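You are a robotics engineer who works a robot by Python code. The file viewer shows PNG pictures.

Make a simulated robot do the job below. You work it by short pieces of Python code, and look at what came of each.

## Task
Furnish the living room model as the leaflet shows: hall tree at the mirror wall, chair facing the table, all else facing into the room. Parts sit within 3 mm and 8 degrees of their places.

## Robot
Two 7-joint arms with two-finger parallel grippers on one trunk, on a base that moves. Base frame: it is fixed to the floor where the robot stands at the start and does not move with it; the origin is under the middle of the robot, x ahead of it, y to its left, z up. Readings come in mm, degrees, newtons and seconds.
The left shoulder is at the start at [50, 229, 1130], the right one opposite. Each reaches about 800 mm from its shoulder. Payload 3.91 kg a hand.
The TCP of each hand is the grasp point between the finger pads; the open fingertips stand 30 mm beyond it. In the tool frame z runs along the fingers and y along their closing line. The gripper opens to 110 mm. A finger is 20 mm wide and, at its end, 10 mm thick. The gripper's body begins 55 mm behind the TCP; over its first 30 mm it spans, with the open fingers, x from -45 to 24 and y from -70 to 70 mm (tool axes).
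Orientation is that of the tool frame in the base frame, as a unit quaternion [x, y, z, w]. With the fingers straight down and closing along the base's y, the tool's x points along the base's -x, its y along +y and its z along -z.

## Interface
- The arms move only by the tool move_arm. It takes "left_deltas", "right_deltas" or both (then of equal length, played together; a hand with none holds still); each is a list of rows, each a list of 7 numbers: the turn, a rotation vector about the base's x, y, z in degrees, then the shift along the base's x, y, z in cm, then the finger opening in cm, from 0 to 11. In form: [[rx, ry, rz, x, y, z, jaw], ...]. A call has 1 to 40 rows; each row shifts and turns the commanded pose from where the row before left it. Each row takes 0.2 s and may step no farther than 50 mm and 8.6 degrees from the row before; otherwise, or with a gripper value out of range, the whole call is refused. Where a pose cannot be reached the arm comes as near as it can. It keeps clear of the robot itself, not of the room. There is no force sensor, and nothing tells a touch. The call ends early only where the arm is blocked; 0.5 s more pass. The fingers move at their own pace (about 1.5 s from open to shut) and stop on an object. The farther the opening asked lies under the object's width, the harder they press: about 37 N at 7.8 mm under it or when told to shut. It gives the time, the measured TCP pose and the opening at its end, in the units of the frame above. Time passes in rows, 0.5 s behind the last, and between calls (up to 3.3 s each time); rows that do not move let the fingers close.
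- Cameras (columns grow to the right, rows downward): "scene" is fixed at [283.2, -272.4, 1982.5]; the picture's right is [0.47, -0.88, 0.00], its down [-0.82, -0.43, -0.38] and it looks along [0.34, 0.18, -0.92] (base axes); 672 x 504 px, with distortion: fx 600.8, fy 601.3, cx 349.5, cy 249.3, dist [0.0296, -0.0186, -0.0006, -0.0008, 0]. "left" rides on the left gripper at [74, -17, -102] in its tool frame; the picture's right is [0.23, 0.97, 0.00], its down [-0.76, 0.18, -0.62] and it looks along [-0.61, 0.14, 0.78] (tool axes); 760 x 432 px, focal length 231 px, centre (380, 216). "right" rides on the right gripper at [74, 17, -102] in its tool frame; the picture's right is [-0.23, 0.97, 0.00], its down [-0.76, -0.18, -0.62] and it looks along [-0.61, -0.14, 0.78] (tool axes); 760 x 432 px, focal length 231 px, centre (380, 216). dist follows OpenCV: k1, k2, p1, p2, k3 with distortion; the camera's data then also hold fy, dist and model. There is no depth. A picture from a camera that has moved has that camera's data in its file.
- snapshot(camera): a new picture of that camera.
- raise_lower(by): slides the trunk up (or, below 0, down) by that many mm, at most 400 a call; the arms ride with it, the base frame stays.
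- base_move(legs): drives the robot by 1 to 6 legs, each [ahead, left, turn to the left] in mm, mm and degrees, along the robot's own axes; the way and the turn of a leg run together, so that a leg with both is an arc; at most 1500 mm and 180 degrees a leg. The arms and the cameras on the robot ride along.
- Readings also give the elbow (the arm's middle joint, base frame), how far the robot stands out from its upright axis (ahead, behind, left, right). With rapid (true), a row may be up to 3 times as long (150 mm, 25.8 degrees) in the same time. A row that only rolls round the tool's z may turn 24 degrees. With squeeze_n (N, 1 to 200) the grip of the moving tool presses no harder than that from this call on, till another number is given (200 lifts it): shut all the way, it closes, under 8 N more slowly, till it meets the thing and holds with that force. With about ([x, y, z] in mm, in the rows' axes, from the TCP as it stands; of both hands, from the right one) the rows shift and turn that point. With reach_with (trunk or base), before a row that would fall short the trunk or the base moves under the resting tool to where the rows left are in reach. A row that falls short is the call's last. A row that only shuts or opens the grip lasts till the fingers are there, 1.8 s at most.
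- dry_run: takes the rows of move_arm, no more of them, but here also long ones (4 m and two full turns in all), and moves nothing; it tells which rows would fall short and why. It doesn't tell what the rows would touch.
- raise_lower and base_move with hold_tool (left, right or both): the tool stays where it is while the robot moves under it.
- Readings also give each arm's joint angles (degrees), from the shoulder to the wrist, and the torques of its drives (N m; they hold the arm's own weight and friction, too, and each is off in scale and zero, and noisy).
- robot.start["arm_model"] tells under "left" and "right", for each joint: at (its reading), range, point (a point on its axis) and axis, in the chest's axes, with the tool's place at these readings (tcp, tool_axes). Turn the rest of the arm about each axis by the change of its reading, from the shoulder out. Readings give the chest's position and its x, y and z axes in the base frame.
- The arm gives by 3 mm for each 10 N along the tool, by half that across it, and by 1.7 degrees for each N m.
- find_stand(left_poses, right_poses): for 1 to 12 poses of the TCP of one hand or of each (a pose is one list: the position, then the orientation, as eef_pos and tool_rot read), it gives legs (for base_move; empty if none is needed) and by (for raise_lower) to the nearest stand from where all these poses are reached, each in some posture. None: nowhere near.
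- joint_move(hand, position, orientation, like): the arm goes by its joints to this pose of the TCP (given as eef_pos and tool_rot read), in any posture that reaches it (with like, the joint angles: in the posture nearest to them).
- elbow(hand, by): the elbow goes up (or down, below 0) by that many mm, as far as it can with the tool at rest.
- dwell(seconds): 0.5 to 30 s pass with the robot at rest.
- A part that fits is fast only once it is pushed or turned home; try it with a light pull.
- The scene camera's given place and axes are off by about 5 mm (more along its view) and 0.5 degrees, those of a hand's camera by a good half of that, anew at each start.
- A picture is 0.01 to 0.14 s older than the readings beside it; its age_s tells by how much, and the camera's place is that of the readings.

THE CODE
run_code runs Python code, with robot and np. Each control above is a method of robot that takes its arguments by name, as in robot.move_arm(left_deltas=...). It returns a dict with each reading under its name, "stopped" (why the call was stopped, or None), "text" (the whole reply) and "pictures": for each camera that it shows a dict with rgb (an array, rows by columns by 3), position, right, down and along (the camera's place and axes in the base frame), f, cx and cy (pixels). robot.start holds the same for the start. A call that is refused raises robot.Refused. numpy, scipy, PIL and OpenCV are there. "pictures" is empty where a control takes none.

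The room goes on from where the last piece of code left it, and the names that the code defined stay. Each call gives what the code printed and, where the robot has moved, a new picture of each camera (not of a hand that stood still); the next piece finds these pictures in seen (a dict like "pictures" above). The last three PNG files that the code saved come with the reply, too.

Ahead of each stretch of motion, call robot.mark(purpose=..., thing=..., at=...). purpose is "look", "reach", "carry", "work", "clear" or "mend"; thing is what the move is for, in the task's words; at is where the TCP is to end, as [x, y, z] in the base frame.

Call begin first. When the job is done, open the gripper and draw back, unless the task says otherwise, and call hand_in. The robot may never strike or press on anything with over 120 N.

Request:
begin()

```text
The code runs in /workdir/runs/start0.
clock: 0.0
left_eef_pos: [378.9, 169.9, 1075.8]
left_tool_rot: [-0.001, 1.0, 0.001, 0.0]
left_opening: 110.0
left_joint angles: [93.6, 44.5, -67.7, 115.1, -76.4, 111.2, -106.2]
left_joint torques: [11.81, -0.02, 6.19, -1.35, 0.0, 0.11, 0.0]
left_elbow: [282.1, 434.0, 1151.3]
right_eef_pos: [380.5, -169.1, 1201.5]
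right_tool_rot: [0.0, 1.0, 0.0, 0.001]
right_opening: 110.1
right_joint angles: [119.1, 39.7, -77.6, 99.1, -60.4, 115.2, -111.3]
right_joint torques: [10.42, -1.3, 5.21, -2.26, -0.02, -0.01, -0.02]
right_elbow: [265.8, -411.2, 1254.5]
trunk travel left (down, up): [-350.0, 153.0]
robot x, y, heading: [0.3, -1.0, -0.2]
stands out: [426.0, 295.0, 500.0, 479.0]
chest position: [0.9, -0.2, 1130.8]
chest axes: [[1.0, 0.0, 0.0], [0.0, 1.0, 0.0], [0.0, 0.0, 1.0]]
at 0 s; pictures: scene, right, left
```

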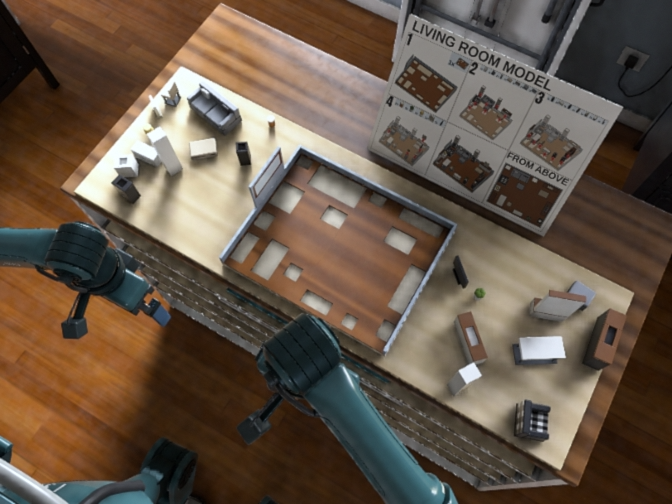

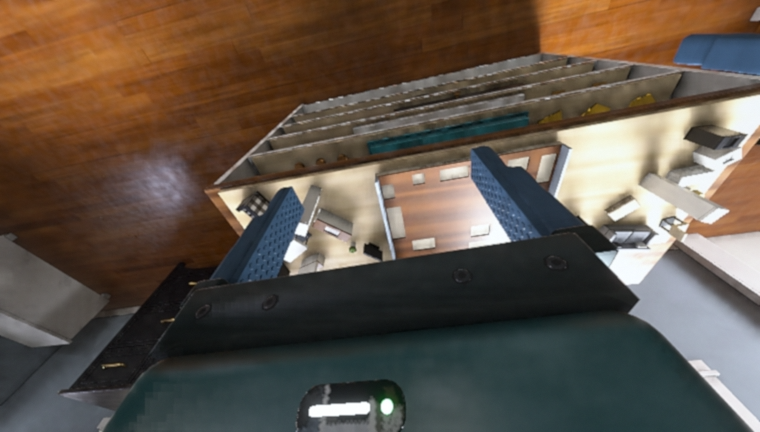

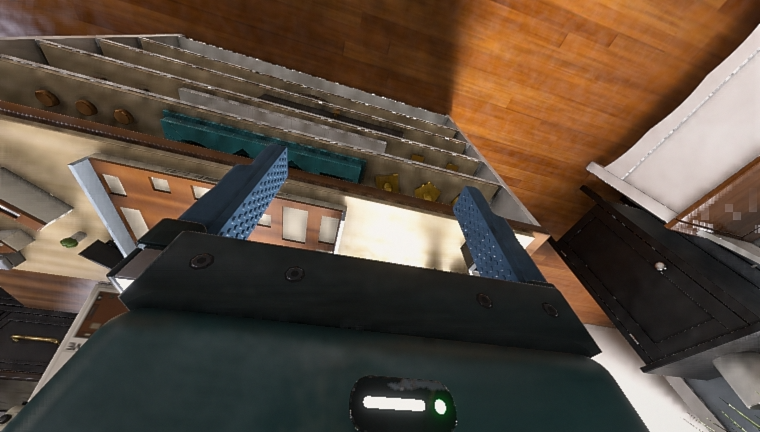

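```python
import numpy as np, cv2, os
from PIL import Image
print(robot.start.keys())
print(robot.start['text'])
print(robot.start['arm_model'])
for k,v in robot.start['pictures'].items():
    print(k,{a:(b if a!='rgb' else b.shape) for a,b in v.items()})
sc=robot.start['pictures']['scene']
def crop(img,x0,y0,x1,y1,s,fn):
    c=img[y0:y1,x0:x1]
    c=cv2.resize(c,None,fx=s,fy=s,interpolation=cv2.INTER_CUBIC)
    Image.fromarray(c).save(fn)
crop(sc['rgb'],360,0,640,250,5,'leaf.png')
crop(sc['rgb'],80,60,300,230,6,'l.png')
crop(sc['rgb'],430,240,650,460,5,'r.png')
print(os.getcwd())
```

```text
dict_keys(['stopped', 'text', 'clock', 'left_eef_pos', 'left_tool_rot', 'left_opening', 'left_joint angles', 'left_joint torques', 'left_elbow', 'right_eef_pos', 'right_tool_rot', 'right_opening', 'right_joint angles', 'right_joint torques', 'right_elbow', 'trunk travel left (down, up)', 'robot x, y, heading', 'stands out', 'chest position', 'chest axes', 'pictures', 'arm_model'])
clock: 0.0
left_eef_pos: [378.9, 169.9, 1075.8]
left_tool_rot: [-0.001, 1.0, 0.001, 0.0]
left_opening: 110.0
left_joint angles: [93.6, 44.5, -67.7, 115.1, -76.4, 111.2, -106.2]
left_joint torques: [11.81, -0.02, 6.19, -1.35, 0.0, 0.11, 0.0]
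left_elbow: [282.1, 434.0, 1151.3]
right_eef_pos: [380.5, -169.1, 1201.5]
right_tool_rot: [0.0, 1.0, 0.0, 0.001]
right_opening: 110.1
right_joint angles: [119.1, 39.7, -77.6, 99.1, -60.4, 115.2, -111.3]
right_joint torques: [10.42, -1.3, 5.21, -2.26, -0.02, -0.01, -0.02]
right_elbow: [265.8, -411.2, 1254.5]
trunk travel left (down, up): [-350.0, 153.0]
robot x, y, heading: [0.3, -1.0, -0.2]
stands out: [426.0, 295.0, 500.0, 479.0]
chest position: [0.9, -0.2, 1130.8]
chest axes: [[1.0, 0.0, 0.0], [0.0, 1.0, 0.0], [0.0, 0.0, 1.0]]
{'left': {'at': [93.59, 44.46, -67.67, 115.14, -76.43, 111.16, -106.18], 'range': [[-66.0, 170.0], [-23.0, 147.0], [-147.0, 147.0], [2.0, 144.0], [-164.0, 164.0], [-115.0, 115.0], [-172.0, 172.0]], 'point': [[50.0, 164.6, 0.0], [50.0, 229.0, 0.0], [116.2, 294.1, 4.2], [283.3, 432.9, 22.2], [326.5, 354.1, 61.3], [379.8, 171.4, 134.9], [379.8, 171.4, 79.9]], 'axis': [[0.0, -1.0, 0.0], [-0.0626, 0.0, 0.998], [-0.7123, -0.7004, -0.0447], [0.3235, -0.2712, -0.9065], [-0.2613, 0.8952, -0.361], [0.9599, 0.2802, 0.0], [0.0, 0.0, 1.0]], 'slides': [False, False, False, False, False, False, False], 'tcp': [379.8, 171.4, -55.1], 'tool_axes': [[-1.0, -0.0015, 0.0], [-0.0015, 1.0, 0.0], [0.0, 0.0, -1.0]]}, 'right': {'at': [119.1, 39.7, -77.63, 99.11, -60.39, 115.16, -111.31], 'range': [[-66.0, 170.0], [-23.0, 147.0], [-147.0, 147.0], [2.0, 144.0], [-164.0, 164.0], [-115.0, 115.0], [-172.0, 172.0]], 'point': [[50.0, -164.6, 0.0], [50.0, -229.0, 0.0], [112.5, -288.4, 34.8], [267.2, -412.0, 125.8], [313.5, -341.3, 175.6], [380.6, -169.2, 262.3], [380.6, -169.2, 207.3]], 'axis': [[0.0, -1.0, 0.0], [0.4864, 0.0, -0.8737], [0.6723, -0.6387, 0.3743], [-0.5947, -0.1648, 0.7869], [0.3289, 0.8432, 0.4252], [-0.9316, 0.3634, 0.0], [0.0, 0.0001, -1.0]], 'slides': [False,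 False, False, False, False, False, False], 'tcp': [380.6, -169.2, 72.3], 'tool_axes': [[-1.0, 0.0, 0.0], [0.0, 1.0, 0.0001], [0.0, 0.0001, -1.0]]}}
scene {'position': array([ 283.2, -272.4, 1982.5]), 'right': array([ 0.4695, -0.8829,  0.    ]), 'down': array([-0.8159, -0.4339, -0.382 ]), 'along': array([ 0.3373,  0.1794, -0.9241]), 'f': 600.8, 'cx': 349.5, 'cy': 249.3, 'fy': 601.3, 'dist': array([ 0.0296, -0.0186, -0.0006, -0.0008,  0.    ]), 'model': 'radial', 'age_s': 0.112, 'rgb': (504, 672, 3)}
right {'position': array([ 307.1, -152.2, 1304.4]), 'right': array([ 2.258e-01,  9.741e-01, -3.000e-04]), 'down': array([ 0.7614, -0.1764,  0.6238]), 'along': array([ 0.6077, -0.141 , -0.7816]), 'f': 231.4, 'cx': 380.0, 'cy': 216.0, 'age_s': 0.109, 'rgb': (432, 760, 3)}
left {'position': array([ 306.4,  154.8, 1178.5]), 'right': array([-2.296e-01,  9.733e-01, -3.000e-04]), 'down': array([0.7616, 0.1799, 0.6225]), 'along': array([ 0.6059,  0.1426, -0.7827]), 'f': 231.4, 'cx': 380.0, 'cy': 216.0, 'age_s': 0.122, 'rgb': (432, 760, 3)}
/workdir/runs/start0
at 0 s; pictures: leaf.png, l.png, r.png
```

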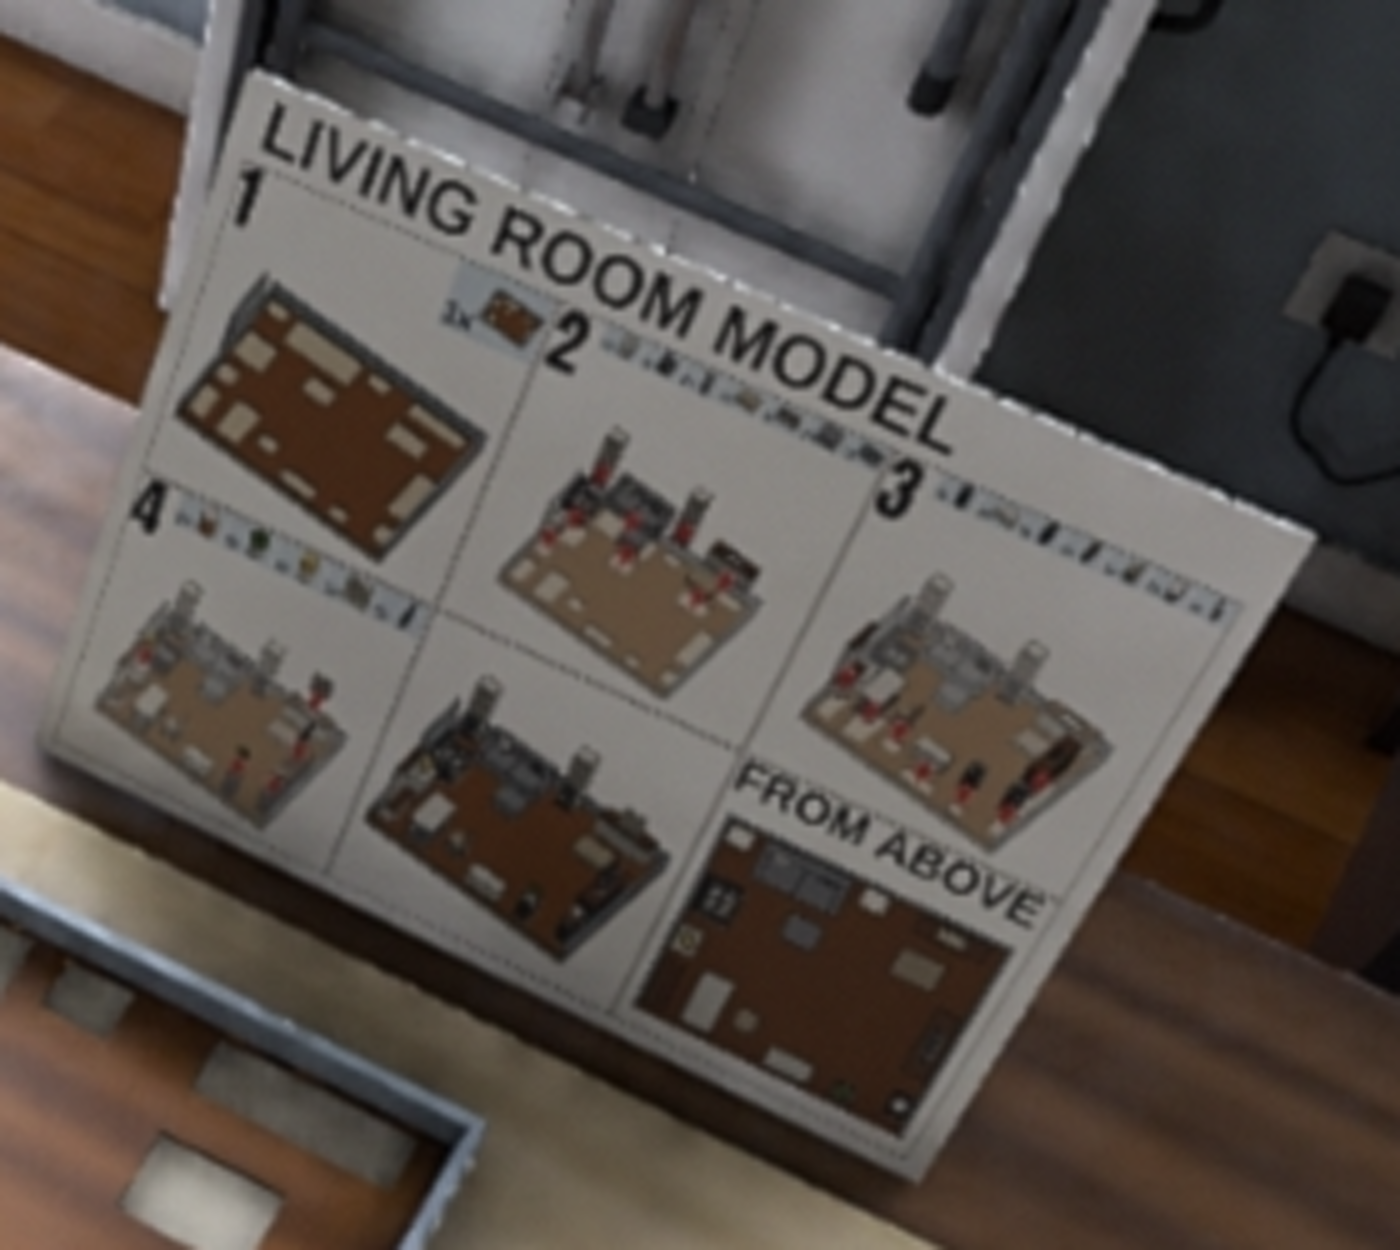

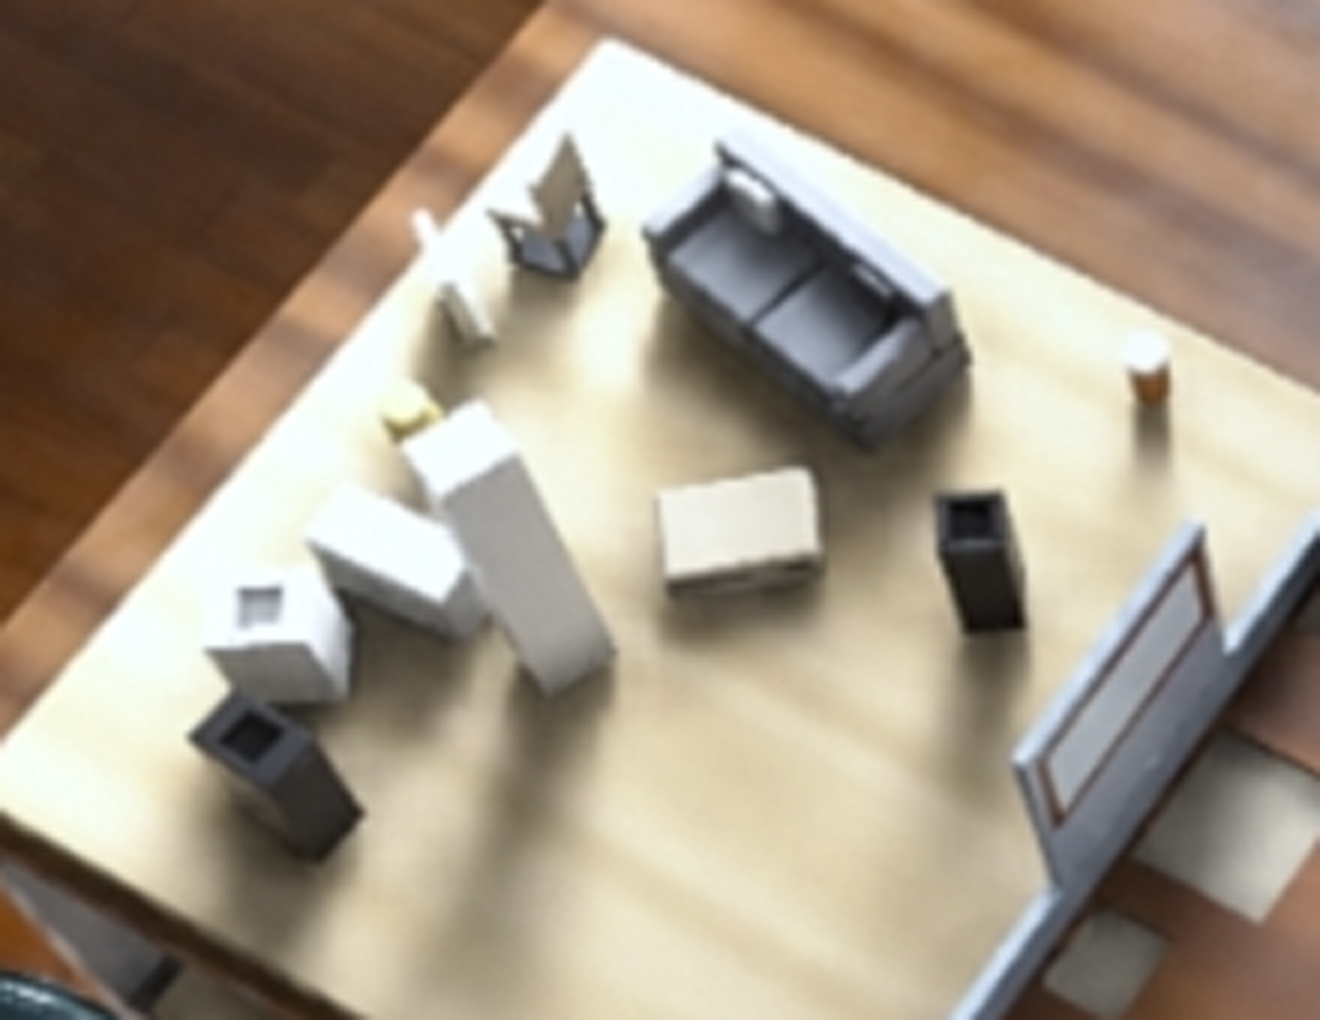

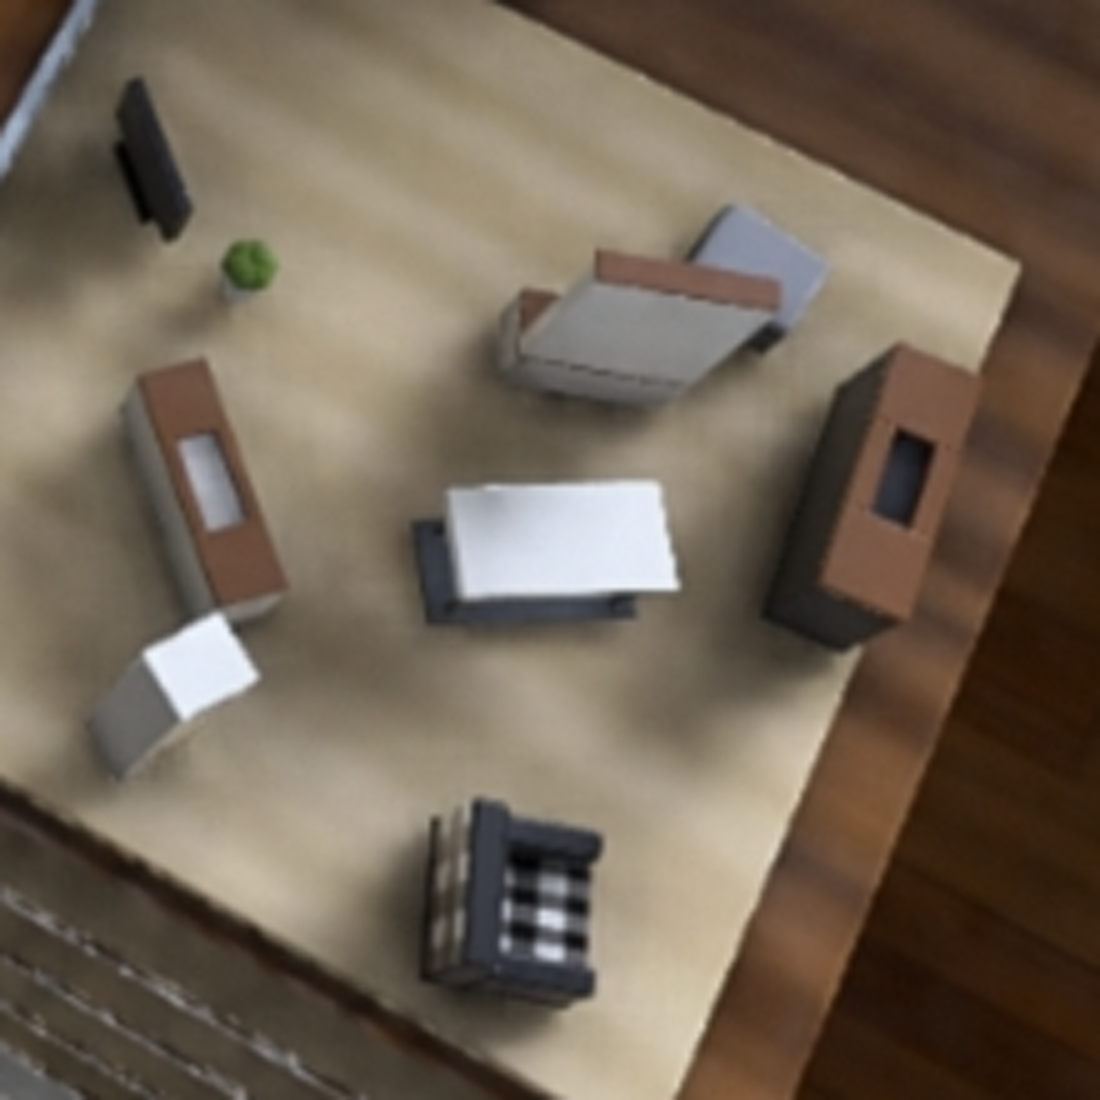

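```python
from scipy.spatial.transform import Rotation as Rot
from scipy.optimize import least_squares
def camR(c): 
    M=np.array([c['right'],c['down'],c['along']],float)
    U,_,Vt=np.linalg.svd(M); return U@Vt
def Kd(c):
    K=np.array([[c['f'],0,c['cx']],[0,c.get('fy',c['f']),c['cy']],[0,0,1.]])
    d=np.array(c.get('dist',np.zeros(5)),float)
    return K,d
def proj(c,P):
    P=np.atleast_2d(np.array(P,float))
    R=camR(c);K,d=Kd(c)
    Q=(P-c['position'])@R.T
    x=Q[:,0]/Q[:,2];y=Q[:,1]/Q[:,2]
    r2=x*x+y*y
    k=1+d[0]*r2+d[1]*r2**2+d[4]*r2**3
    xd=x*k+2*d[2]*x*y+d[3]*(r2+2*x*x)
    yd=y*k+d[2]*(r2+2*y*y)+2*d[3]*x*y
    return np.stack([K[0,0]*xd+K[0,2],K[1,1]*yd+K[1,2]],1)
def ray(c,uv):
    uv=np.atleast_2d(np.array(uv,float))
    K,d=Kd(c)
    n=cv2.undistortPoints(uv.reshape(-1,1,2),K,d).reshape(-1,2)
    D=np.c_[n,np.ones(len(n))]@camR(c)
    return D/np.linalg.norm(D,axis=1)[:,None]
def onz(c,uv,z):
    D=ray(c,uv);t=(z-c['position'][2])/D[:,2]
    return c['position']+D*t[:,None]
def tri(obs):
    A=np.zeros((3,3));b=np.zeros(3)
    for c,uv in obs:
        d=ray(c,uv)[0];M=np.eye(3)-np.outer(d,d);A+=M;b+=M@c['position']
    P=np.linalg.solve(A,b)
    return P,[np.round(proj(c,P)[0]-uv,1) for c,uv in obs]
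def gcrop(img,x0,y0,x1,y1,s,fn=None,step=10,gam=1.0,pts=None):
    c=img[y0:y1,x0:x1]
    if gam!=1: c=(255*(c/255.)**gam).astype(np.uint8)
    c=cv2.resize(c,None,fx=s,fy=s,interpolation=cv2.INTER_CUBIC).copy()
    if step:
        for x in range((x0//step+1)*step,x1,step):
            X=int((x-x0+.5)*s); cv2.line(c,(X,0),(X,8),(255,255,0),1)
            if x%(2*step)==0: cv2.putText(c,str(x),(X-12,20),0,0.4,(255,0,0),1)
        for y in range((y0//step+1)*step,y1,step):
            Y=int((y-y0+.5)*s); cv2.line(c,(0,Y),(8,Y),(255,255,0),1)
            if y%(2*step)==0: cv2.putText(c,str(y),(10,Y+4),0,0.4,(255,0,0),1)
    if pts is not None:
        for p in pts: cv2.circle(c,(int((p[0]-x0+.5)*s),int((p[1]-y0+.5)*s)),2,(255,0,0),-1)
    if fn: Image.fromarray(c).save(fn)
    return c
P0=robot.start['pictures']
s2=robot.snapshot(camera='scene')
print(s2.keys()); a=s2['pictures']['scene']['rgb'].astype(float); print(np.abs(a-sc['rgb']).mean())
gcrop(P0['right']['rgb'],360,110,760,290,4,'r.png')
gcrop(P0['left']['rgb'],0,110,400,310,4,'l.png')
gcrop(sc['rgb'],210,135,470,365,5,'s.png')
```

```text
dict_keys(['stopped', 'text', 'taken', 'pictures'])
0.797385794595616
at 0 s; pictures: r.png, l.png, s.png
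```

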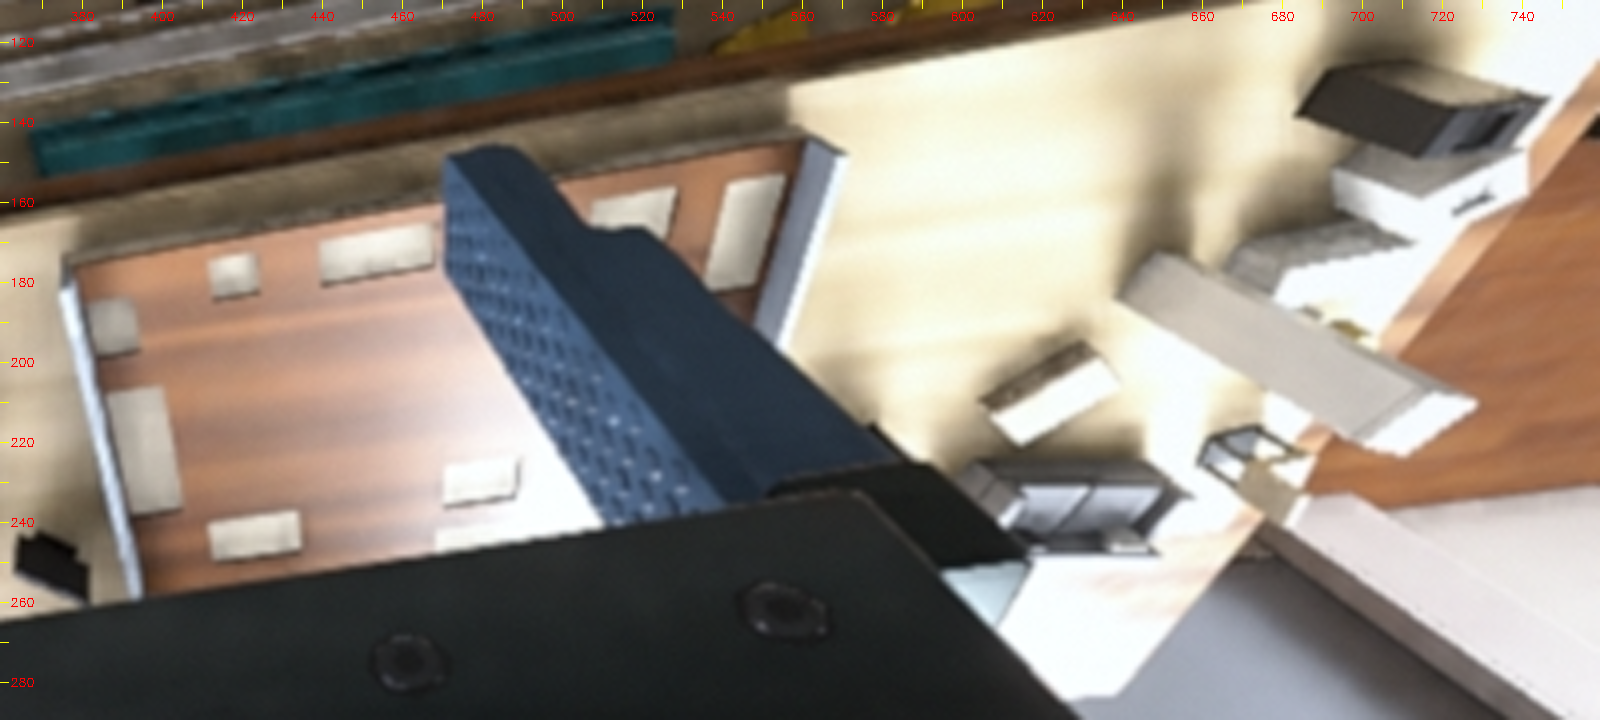

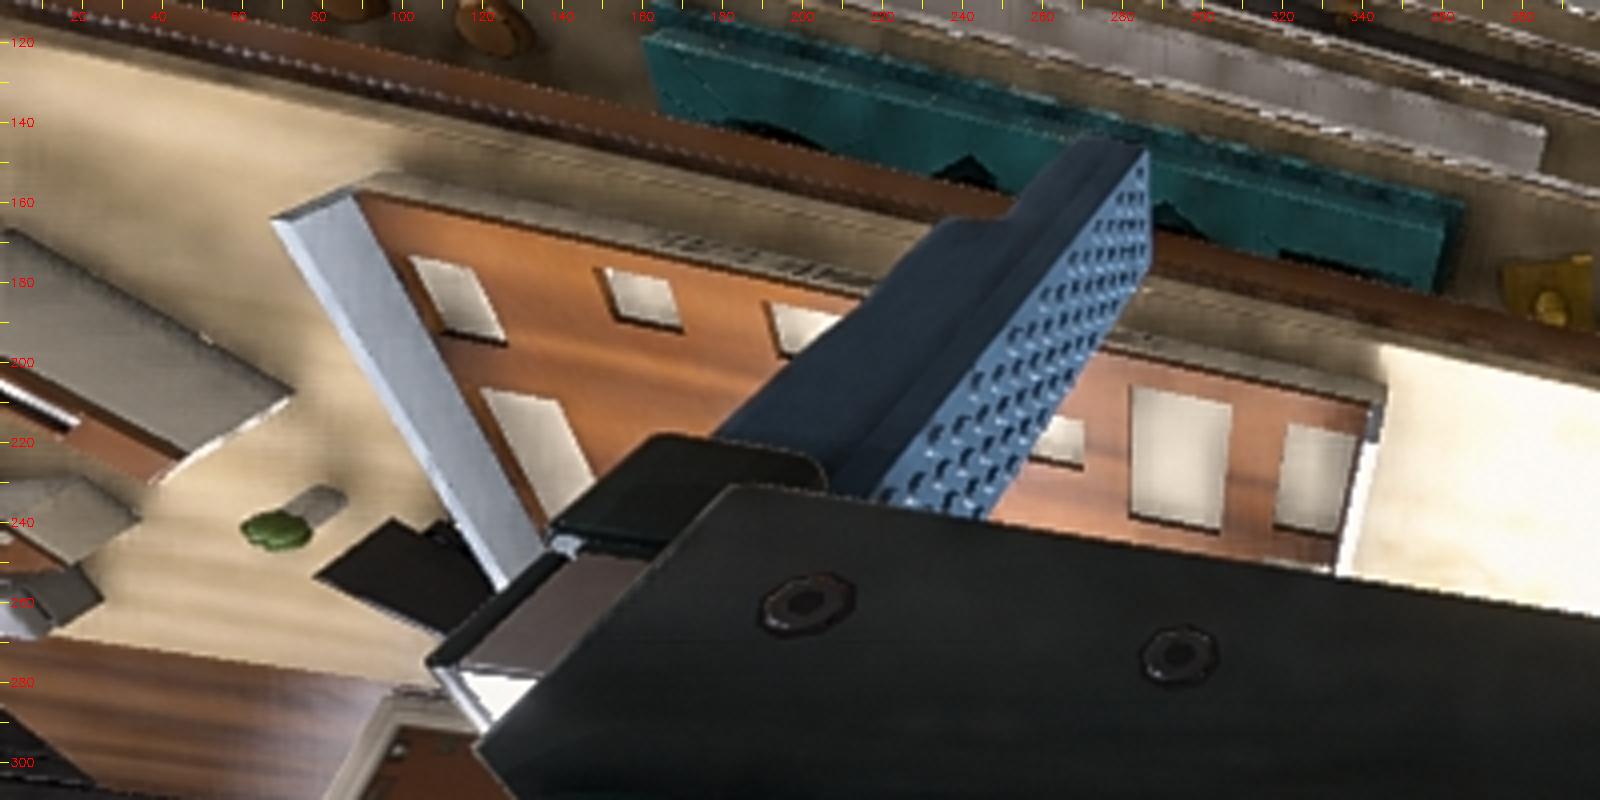

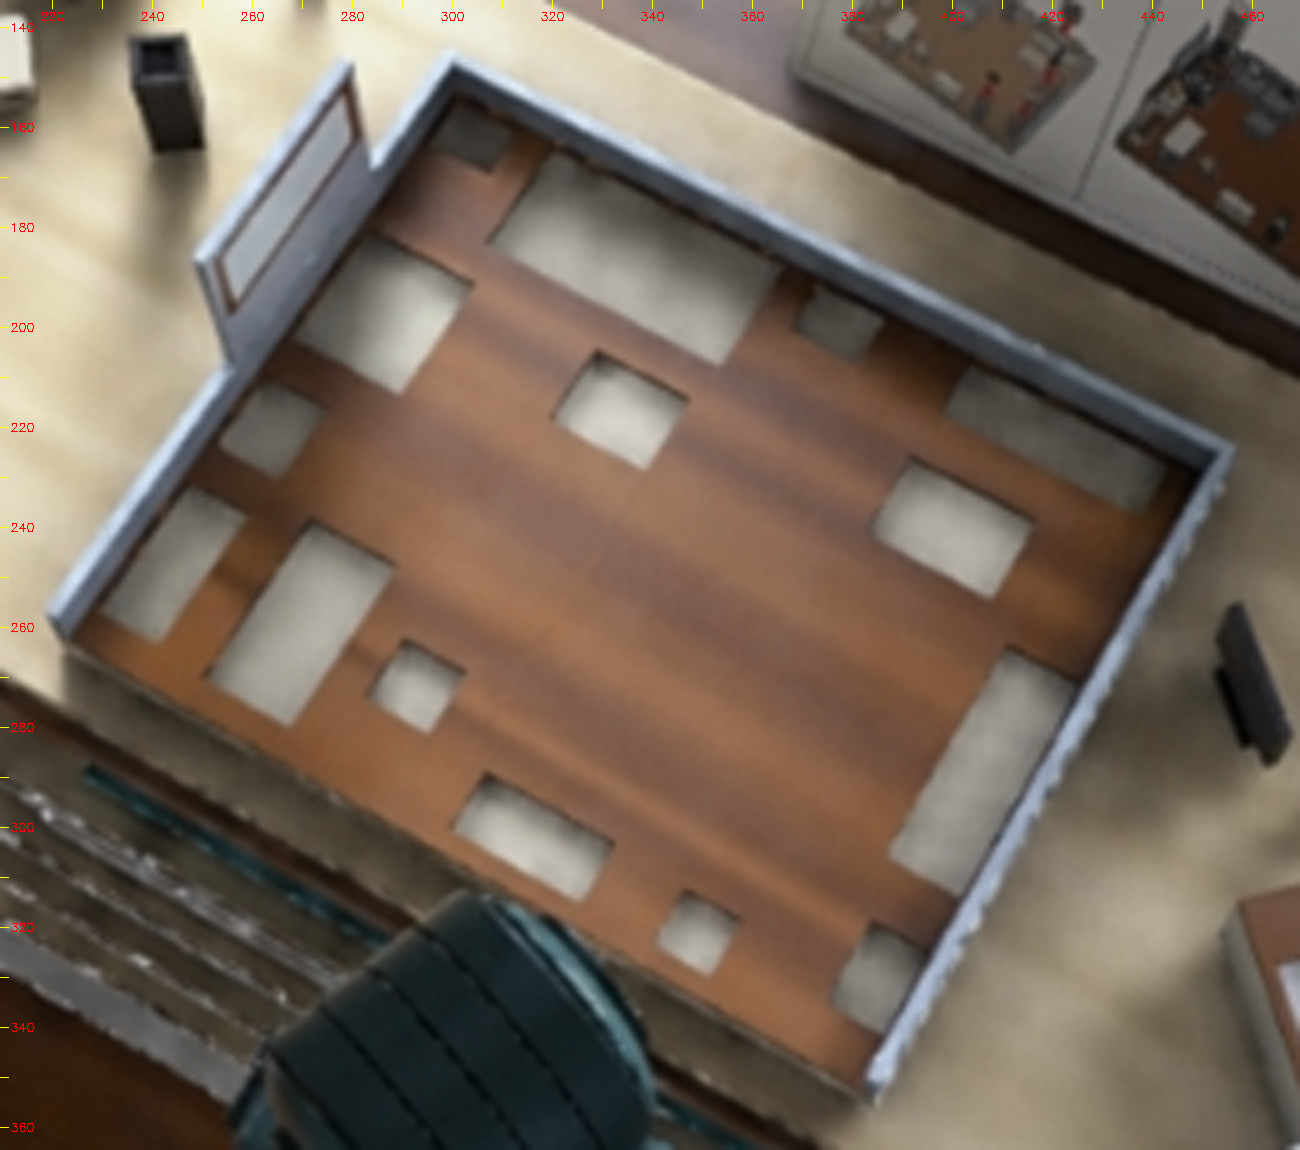

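```python
L0,R0=P0['left'],P0['right']
for s,r,l in [((351.9,329.7),(411.25,174),(149,176)),((340.5,322.9),(422.75,172.75),(166.5,179.5)),((347.1,312.5),(424.5,182.5),(170.5,192.25)),((358.1,318.1),(412.25,184),(153,189.25))]:
    print(tri([(sc,s),(R0,r),(L0,l)]))
# plant top
print('plant',tri([(sc,(479.5,292.5)),(L0,(69,242))]))
# tall cabinet
print('tall top',tri([(sc,(80+480/6-.5,60+400/6-.5)),(R0,(360+1477/4-.5,110+403/4-.5))]))
print('tall bottom',tri([(sc,(80+550/6-.5,60+695/6-.5)),(R0,(360+1158/4-.5,110+252/4-.5))]))
print('tall bottom',tri([(sc,(80+617/6-.5,60+655/6-.5)),(R0,(360+1115/4-.5,110+293/4-.5))]))
```

```text
(array([ 546.04035769, -139.6089696 ,  874.82333354]), [array([ 0.9, -0.4]), array([ 0.8, -0.6]), array([-0.8, -0.4])])
(array([ 546.97493512, -115.47821369,  876.03970688]), [array([ 1.2, -0. ]), array([ 1.1, -1.1]), array([-0.6,  0.4])])
(array([ 570.23028517, -115.94566284,  876.80275122]), [array([ 0.6, -0.1]), array([ 0.4, -0.9]), array([-0.3,  0.7])])
(array([ 569.91732597, -140.56141513,  876.20709351]), [array([1. , 0.4]), array([ 1. , -0.4]), array([-0.3,  0.2])])
plant (array([ 722.76023084, -321.79079841,  882.10256246]), [array([0. , 0.1]), array([0.1, 0.1])])
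tall top (array([694.90402922, 381.79433533, 979.7302235 ]), [array([-6.2,  2.2]), array([-9.1,  5. ])])
tall bottom (array([667.7774222 , 359.71507394, 856.52692919]), [array([ 1. , -0.3]), array([ 1.2, -0.8])])
tall bottom (array([692.05094536, 348.58839641, 856.16350074]), [array([ 0.7, -0.2]), array([ 0.8, -0.5])])
at 0 s; pictures: none, as the robot has not moved
```

```python
def ortho(c,z,x0,x1,y0,y1,s,fn=None,step=20,gam=1.0,polys=None):
    # picture: up = +x, right = -y
    H=int((x1-x0)*s);W=int((y1-y0)*s)
    X=x1-(np.arange(H)+.5)/s;Y=y1-(np.arange(W)+.5)/s
    XX,YY=np.meshgrid(X,Y,indexing='ij')
    P=np.stack([XX.ravel(),YY.ravel(),np.full(XX.size,z)],1)
    uv=proj(c,P).astype(np.float32).reshape(H,W,2)
    im=cv2.remap(c['rgb'],uv[...,0],uv[...,1],cv2.INTER_CUBIC)
    if gam!=1: im=(255*(im/255.)**gam).astype(np.uint8)
    if step:
        for x in range(int(np.ceil(x0/step))*step,int(x1),step):
            r=int((x1-x)*s);cv2.line(im,(0,r),(8,r),(255,255,0),1);cv2.putText(im,str(x),(10,r+4),0,0.4,(255,0,0),1)
        for y in range(int(np.ceil(y0/step))*step,int(y1),step):
            q=int((y1-y)*s);cv2.line(im,(q,0),(q,8),(255,255,0),1);cv2.putText(im,str(y),(q-14,20),0,0.4,(255,0,0),1)
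    if polys is not None:
        for p in polys:
            p=np.array(p);q=np.stack([(y1-p[:,1])*s-.5,(x1-p[:,0])*s-.5],1)
            cv2.polylines(im,[np.round(q*16).astype(np.int32)],True,(0,255,0),1,cv2.LINE_AA,4)
    if fn: Image.fromarray(im).save(fn)
    return im
ortho(sc,855,450,1100,-700,600,1.2,'a.png',step=50)
ortho(sc,875,500,860,-260,200,3,'b.png',step=20)
print(onz(sc,[(369,150),(544,237)],853))
for t in [(412,15),(623,107)]:
    print([onz(sc,t,z)[0].round() for z in (1000,1050,1100,1150)])
```

```text
[[ 922.16654652   19.20462662  853.        ]
 [ 906.36665209 -391.96687823  853.        ]]
[array([1173.,   52., 1000.]), array([1127.,   35., 1050.]), array([1082.,   19., 1100.]), array([1037.,    2., 1150.])]
[array([1157., -412., 1000.]), array([1112., -405., 1050.]), array([1068., -398., 1100.]), array([1023., -390., 1150.])]
at 0 s; pictures: a.png, b.png
```

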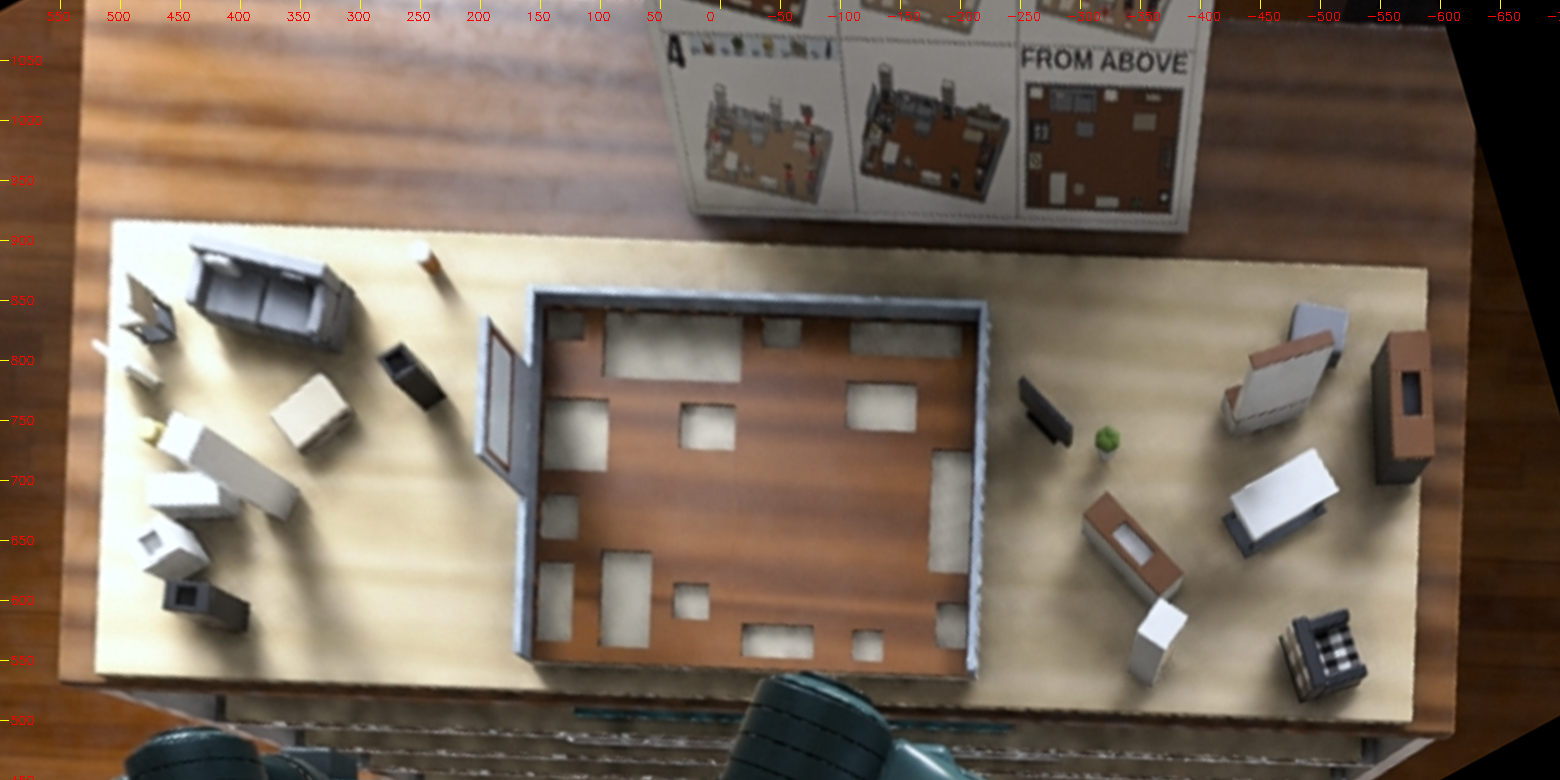

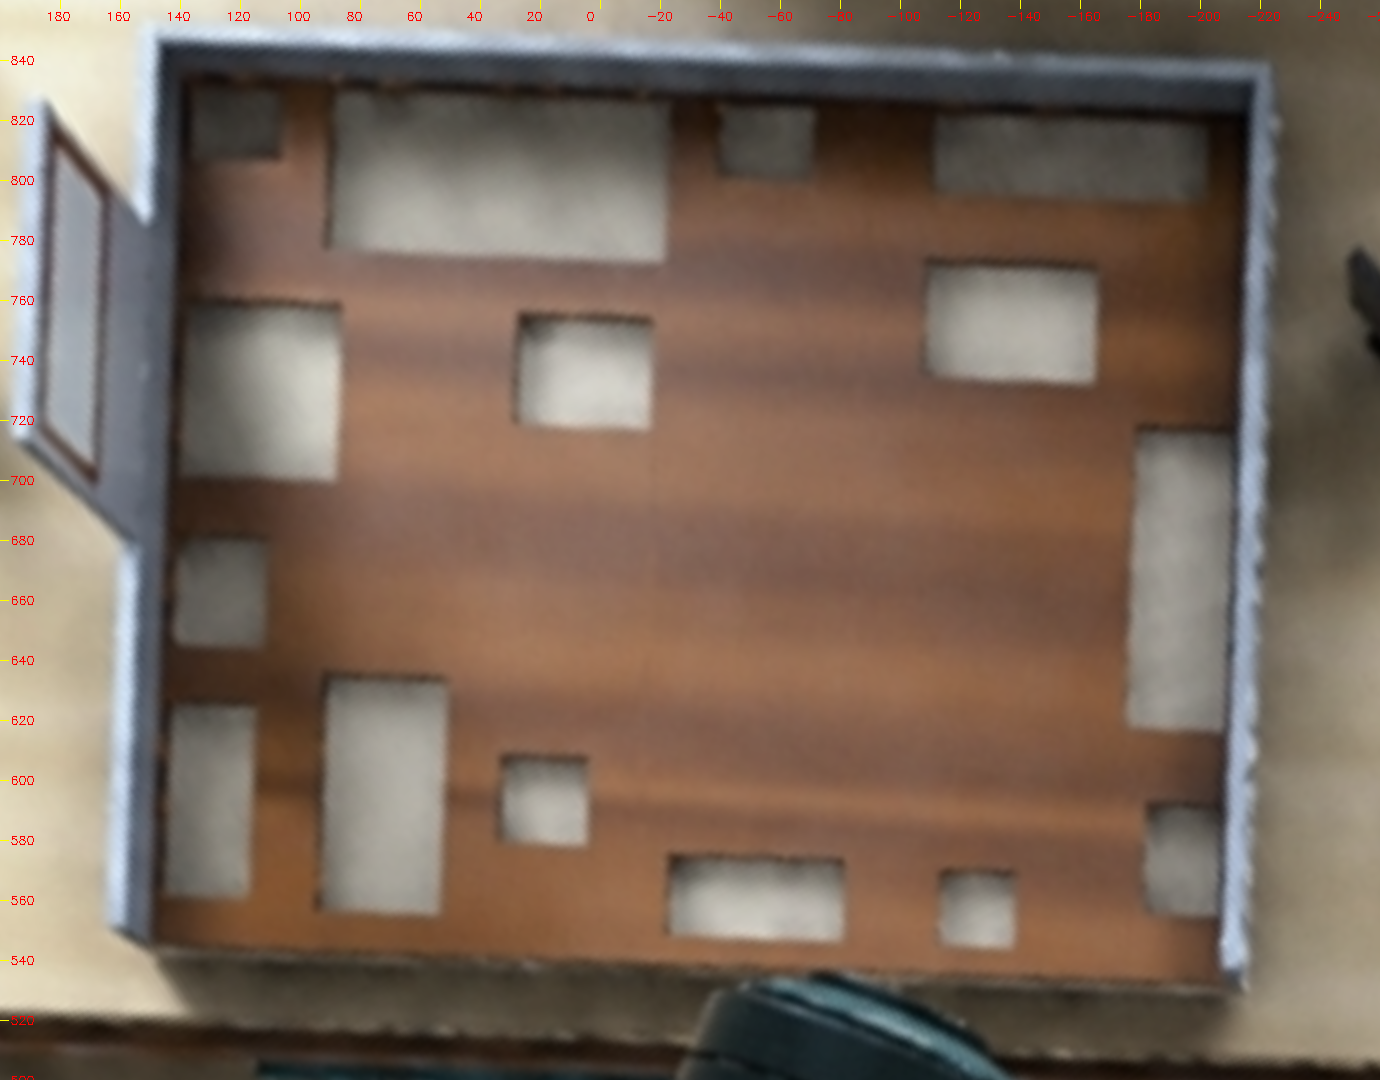

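```python
ims=[robot.snapshot(camera='scene')['pictures']['scene']['rgb'].astype(float) for i in range(8)]
scm=dict(sc); scm['rgb']=np.clip(np.mean(ims,0),0,255).astype(np.uint8)
src=np.float32([(411.5,14.5),(622.5,107),(543.5,236.5),(368.5,150)])
W,H=1640,1200
Hm=cv2.getPerspectiveTransform(src,np.float32([(0,0),(W,0),(W,H),(0,H)]))
o=cv2.warpPerspective(np.mean(ims,0).astype(np.float32),Hm,(W,H),flags=cv2.INTER_LANCZOS4)
o=o+0.8*(o-cv2.GaussianBlur(o,(0,0),8))
o=np.clip(255*(np.clip(o,0,255)/170.)**0.75,0,255).astype(np.uint8)
Image.fromarray(o).save('leaf.png')
gcrop(P0['right']['rgb'],200,170,400,290,7,'r.png')
```

```text
at 0 s; pictures: leaf.png, r.png
```

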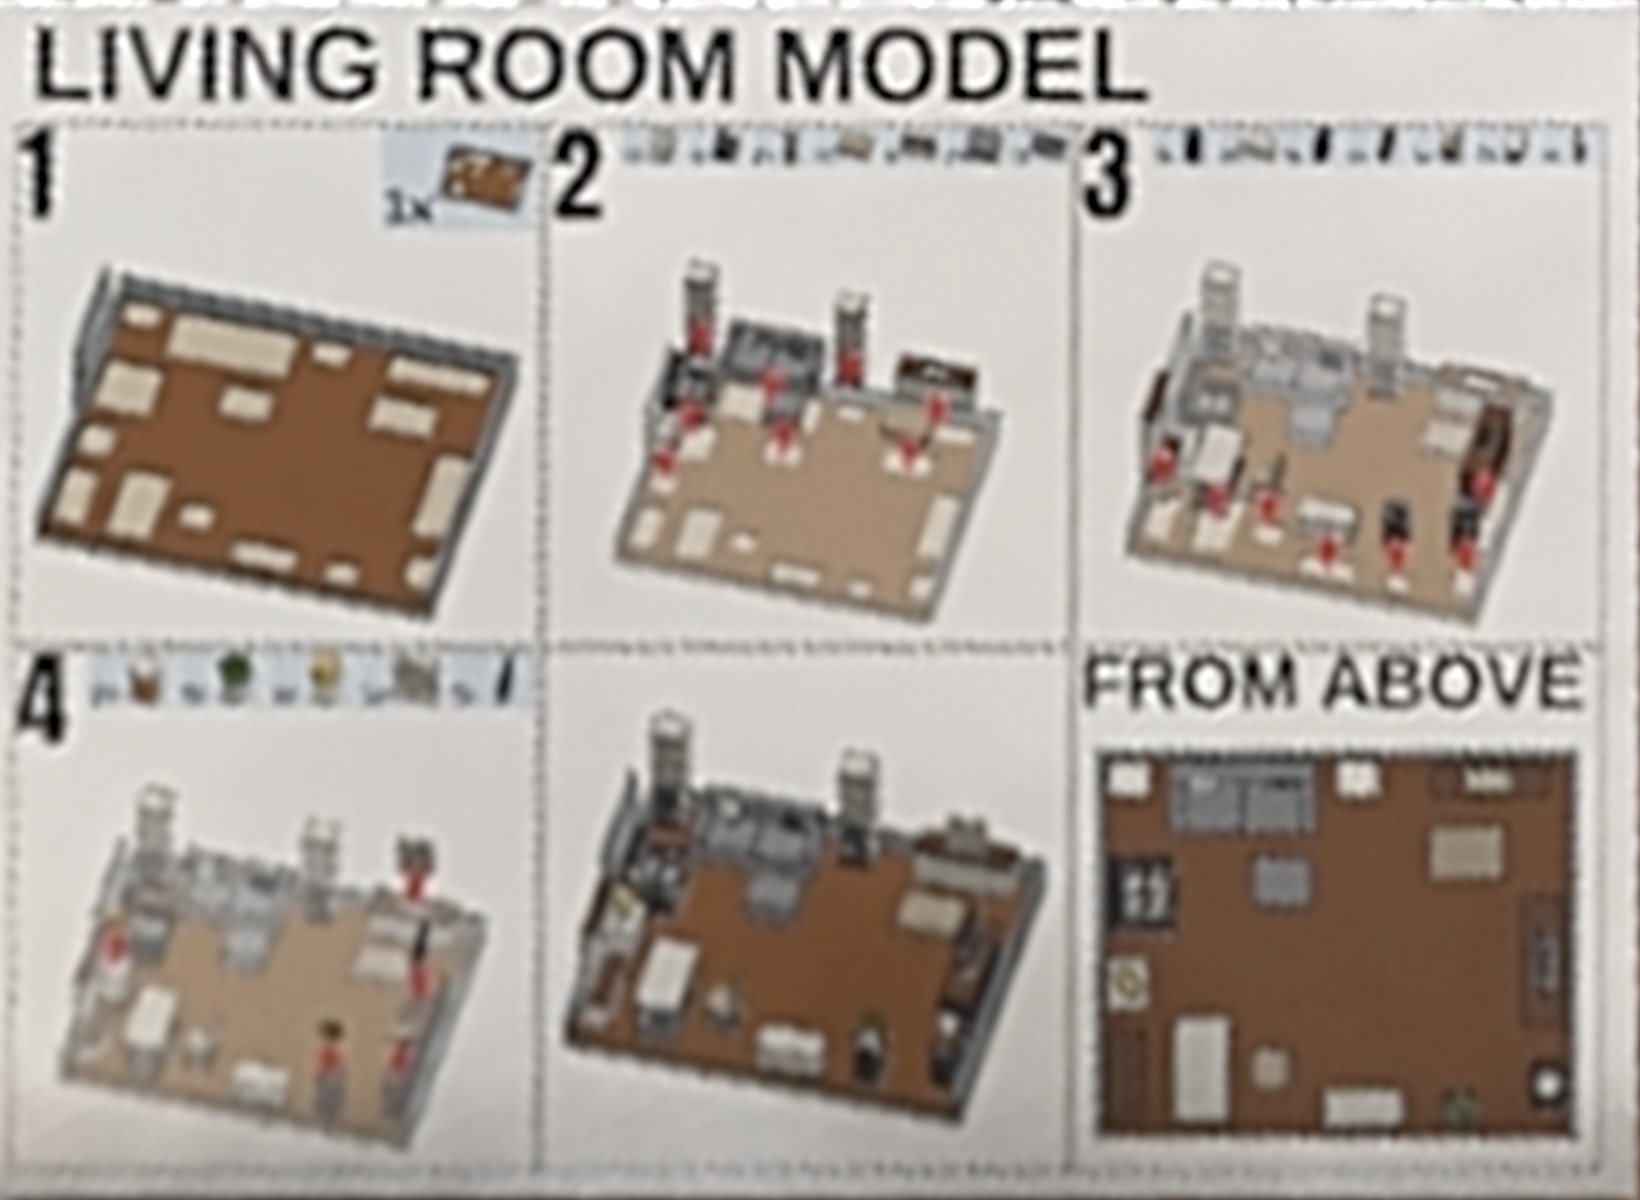

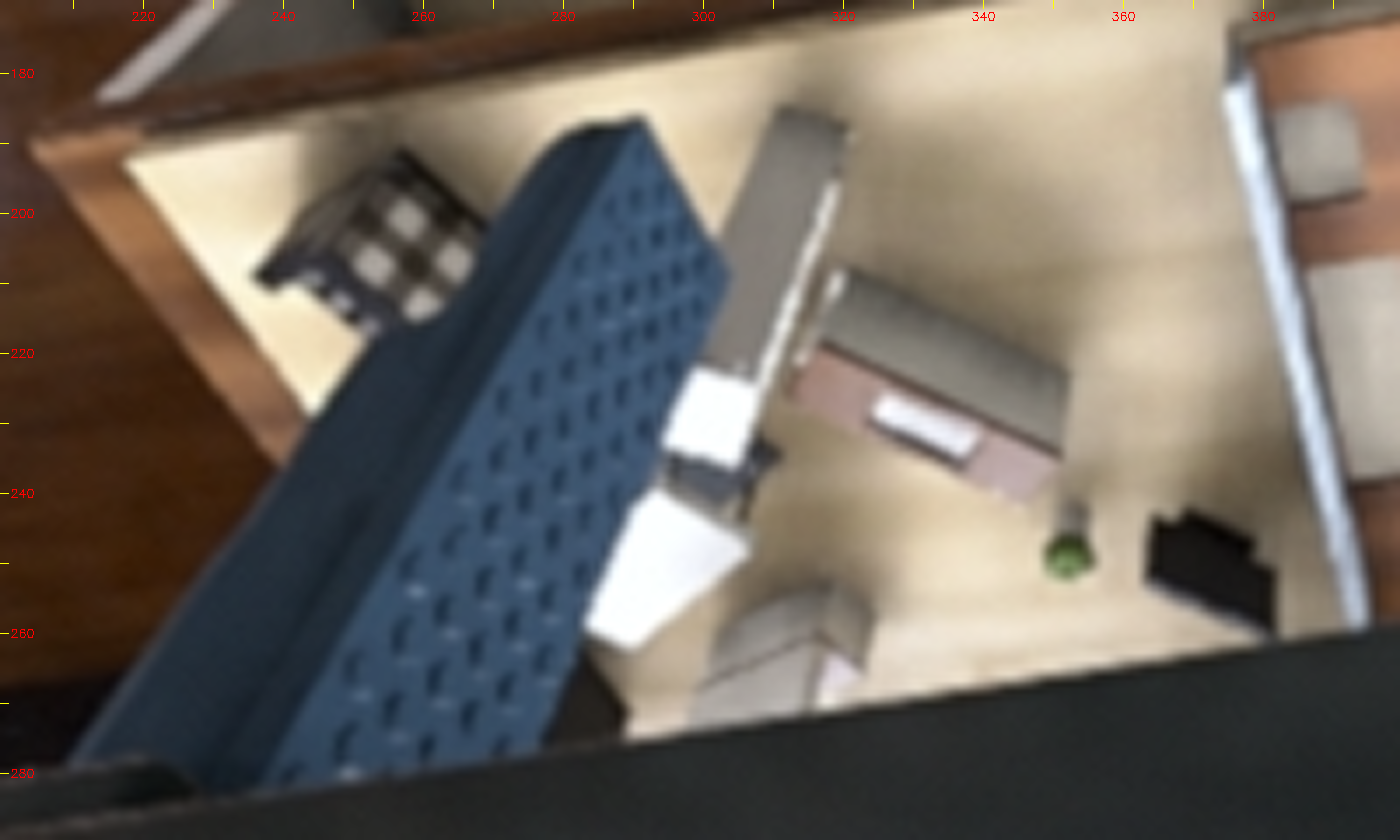

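```python
ortho(scm,100,-100,700,-300,600,1.2,'a.png',step=50,gam=0.6)
q=[0,1,0,0]
for p in [(800,30,900),(865,225,890),(830,380,890),(700,400,950)]:
    r=robot.find_stand(left_poses=[list(p)+q]); print(p,r['text'])
for p in [(800,-150,900),(800,-480,890),(550,-500,890),(740,-550,900)]:
    r=robot.find_stand(right_poses=[list(p)+q]); print(p,r['text'])
r=robot.find_stand(left_poses=[[820,120,980]+q,[800,30,910]+q,[830,370,890]+q],right_poses=[[810,-150,920]+q,[790,-480,890]+q,[550,-500,890]+q]); print(r)
```

```text
(800, 30, 900) legs: [[150.0, -150.0, 0.0], [0.0, 0.0, -30.0]]
by: 0.0
(865, 225, 890) legs: [[150.0, 150.0, 0.0], [0.0, 0.0, -60.0]]
by: 0.0
(830, 380, 890) legs: [[150.0, 150.0, 0.0], [0.0, 0.0, -60.0]]
by: 0.0
(700, 400, 950) legs: [[150.0, 0.0, 0.0], [0.0, 0.0, -15.0]]
by: 0.0
(800, -150, 900) legs: [[150.0, 0.0, 0.0], [0.0, 0.0, 30.0]]
by: 0.0
(800, -480, 890) legs: [[150.0, -300.0, 0.0], [0.0, 0.0, 30.0]]
by: 0.0
(550, -500, 890) legs: [[75.0, -75.0, 0.0]]
by: 0.0
(740, -550, 900) legs: [[150.0, -150.0, 0.0], [0.0, 0.0, 30.0]]
by: 0.0
{'stopped': None, 'text': 'legs: None\nby: None', 'legs': None, 'by': None, 'pictures': {}}
at 0 s; pictures: scene, a.png
```

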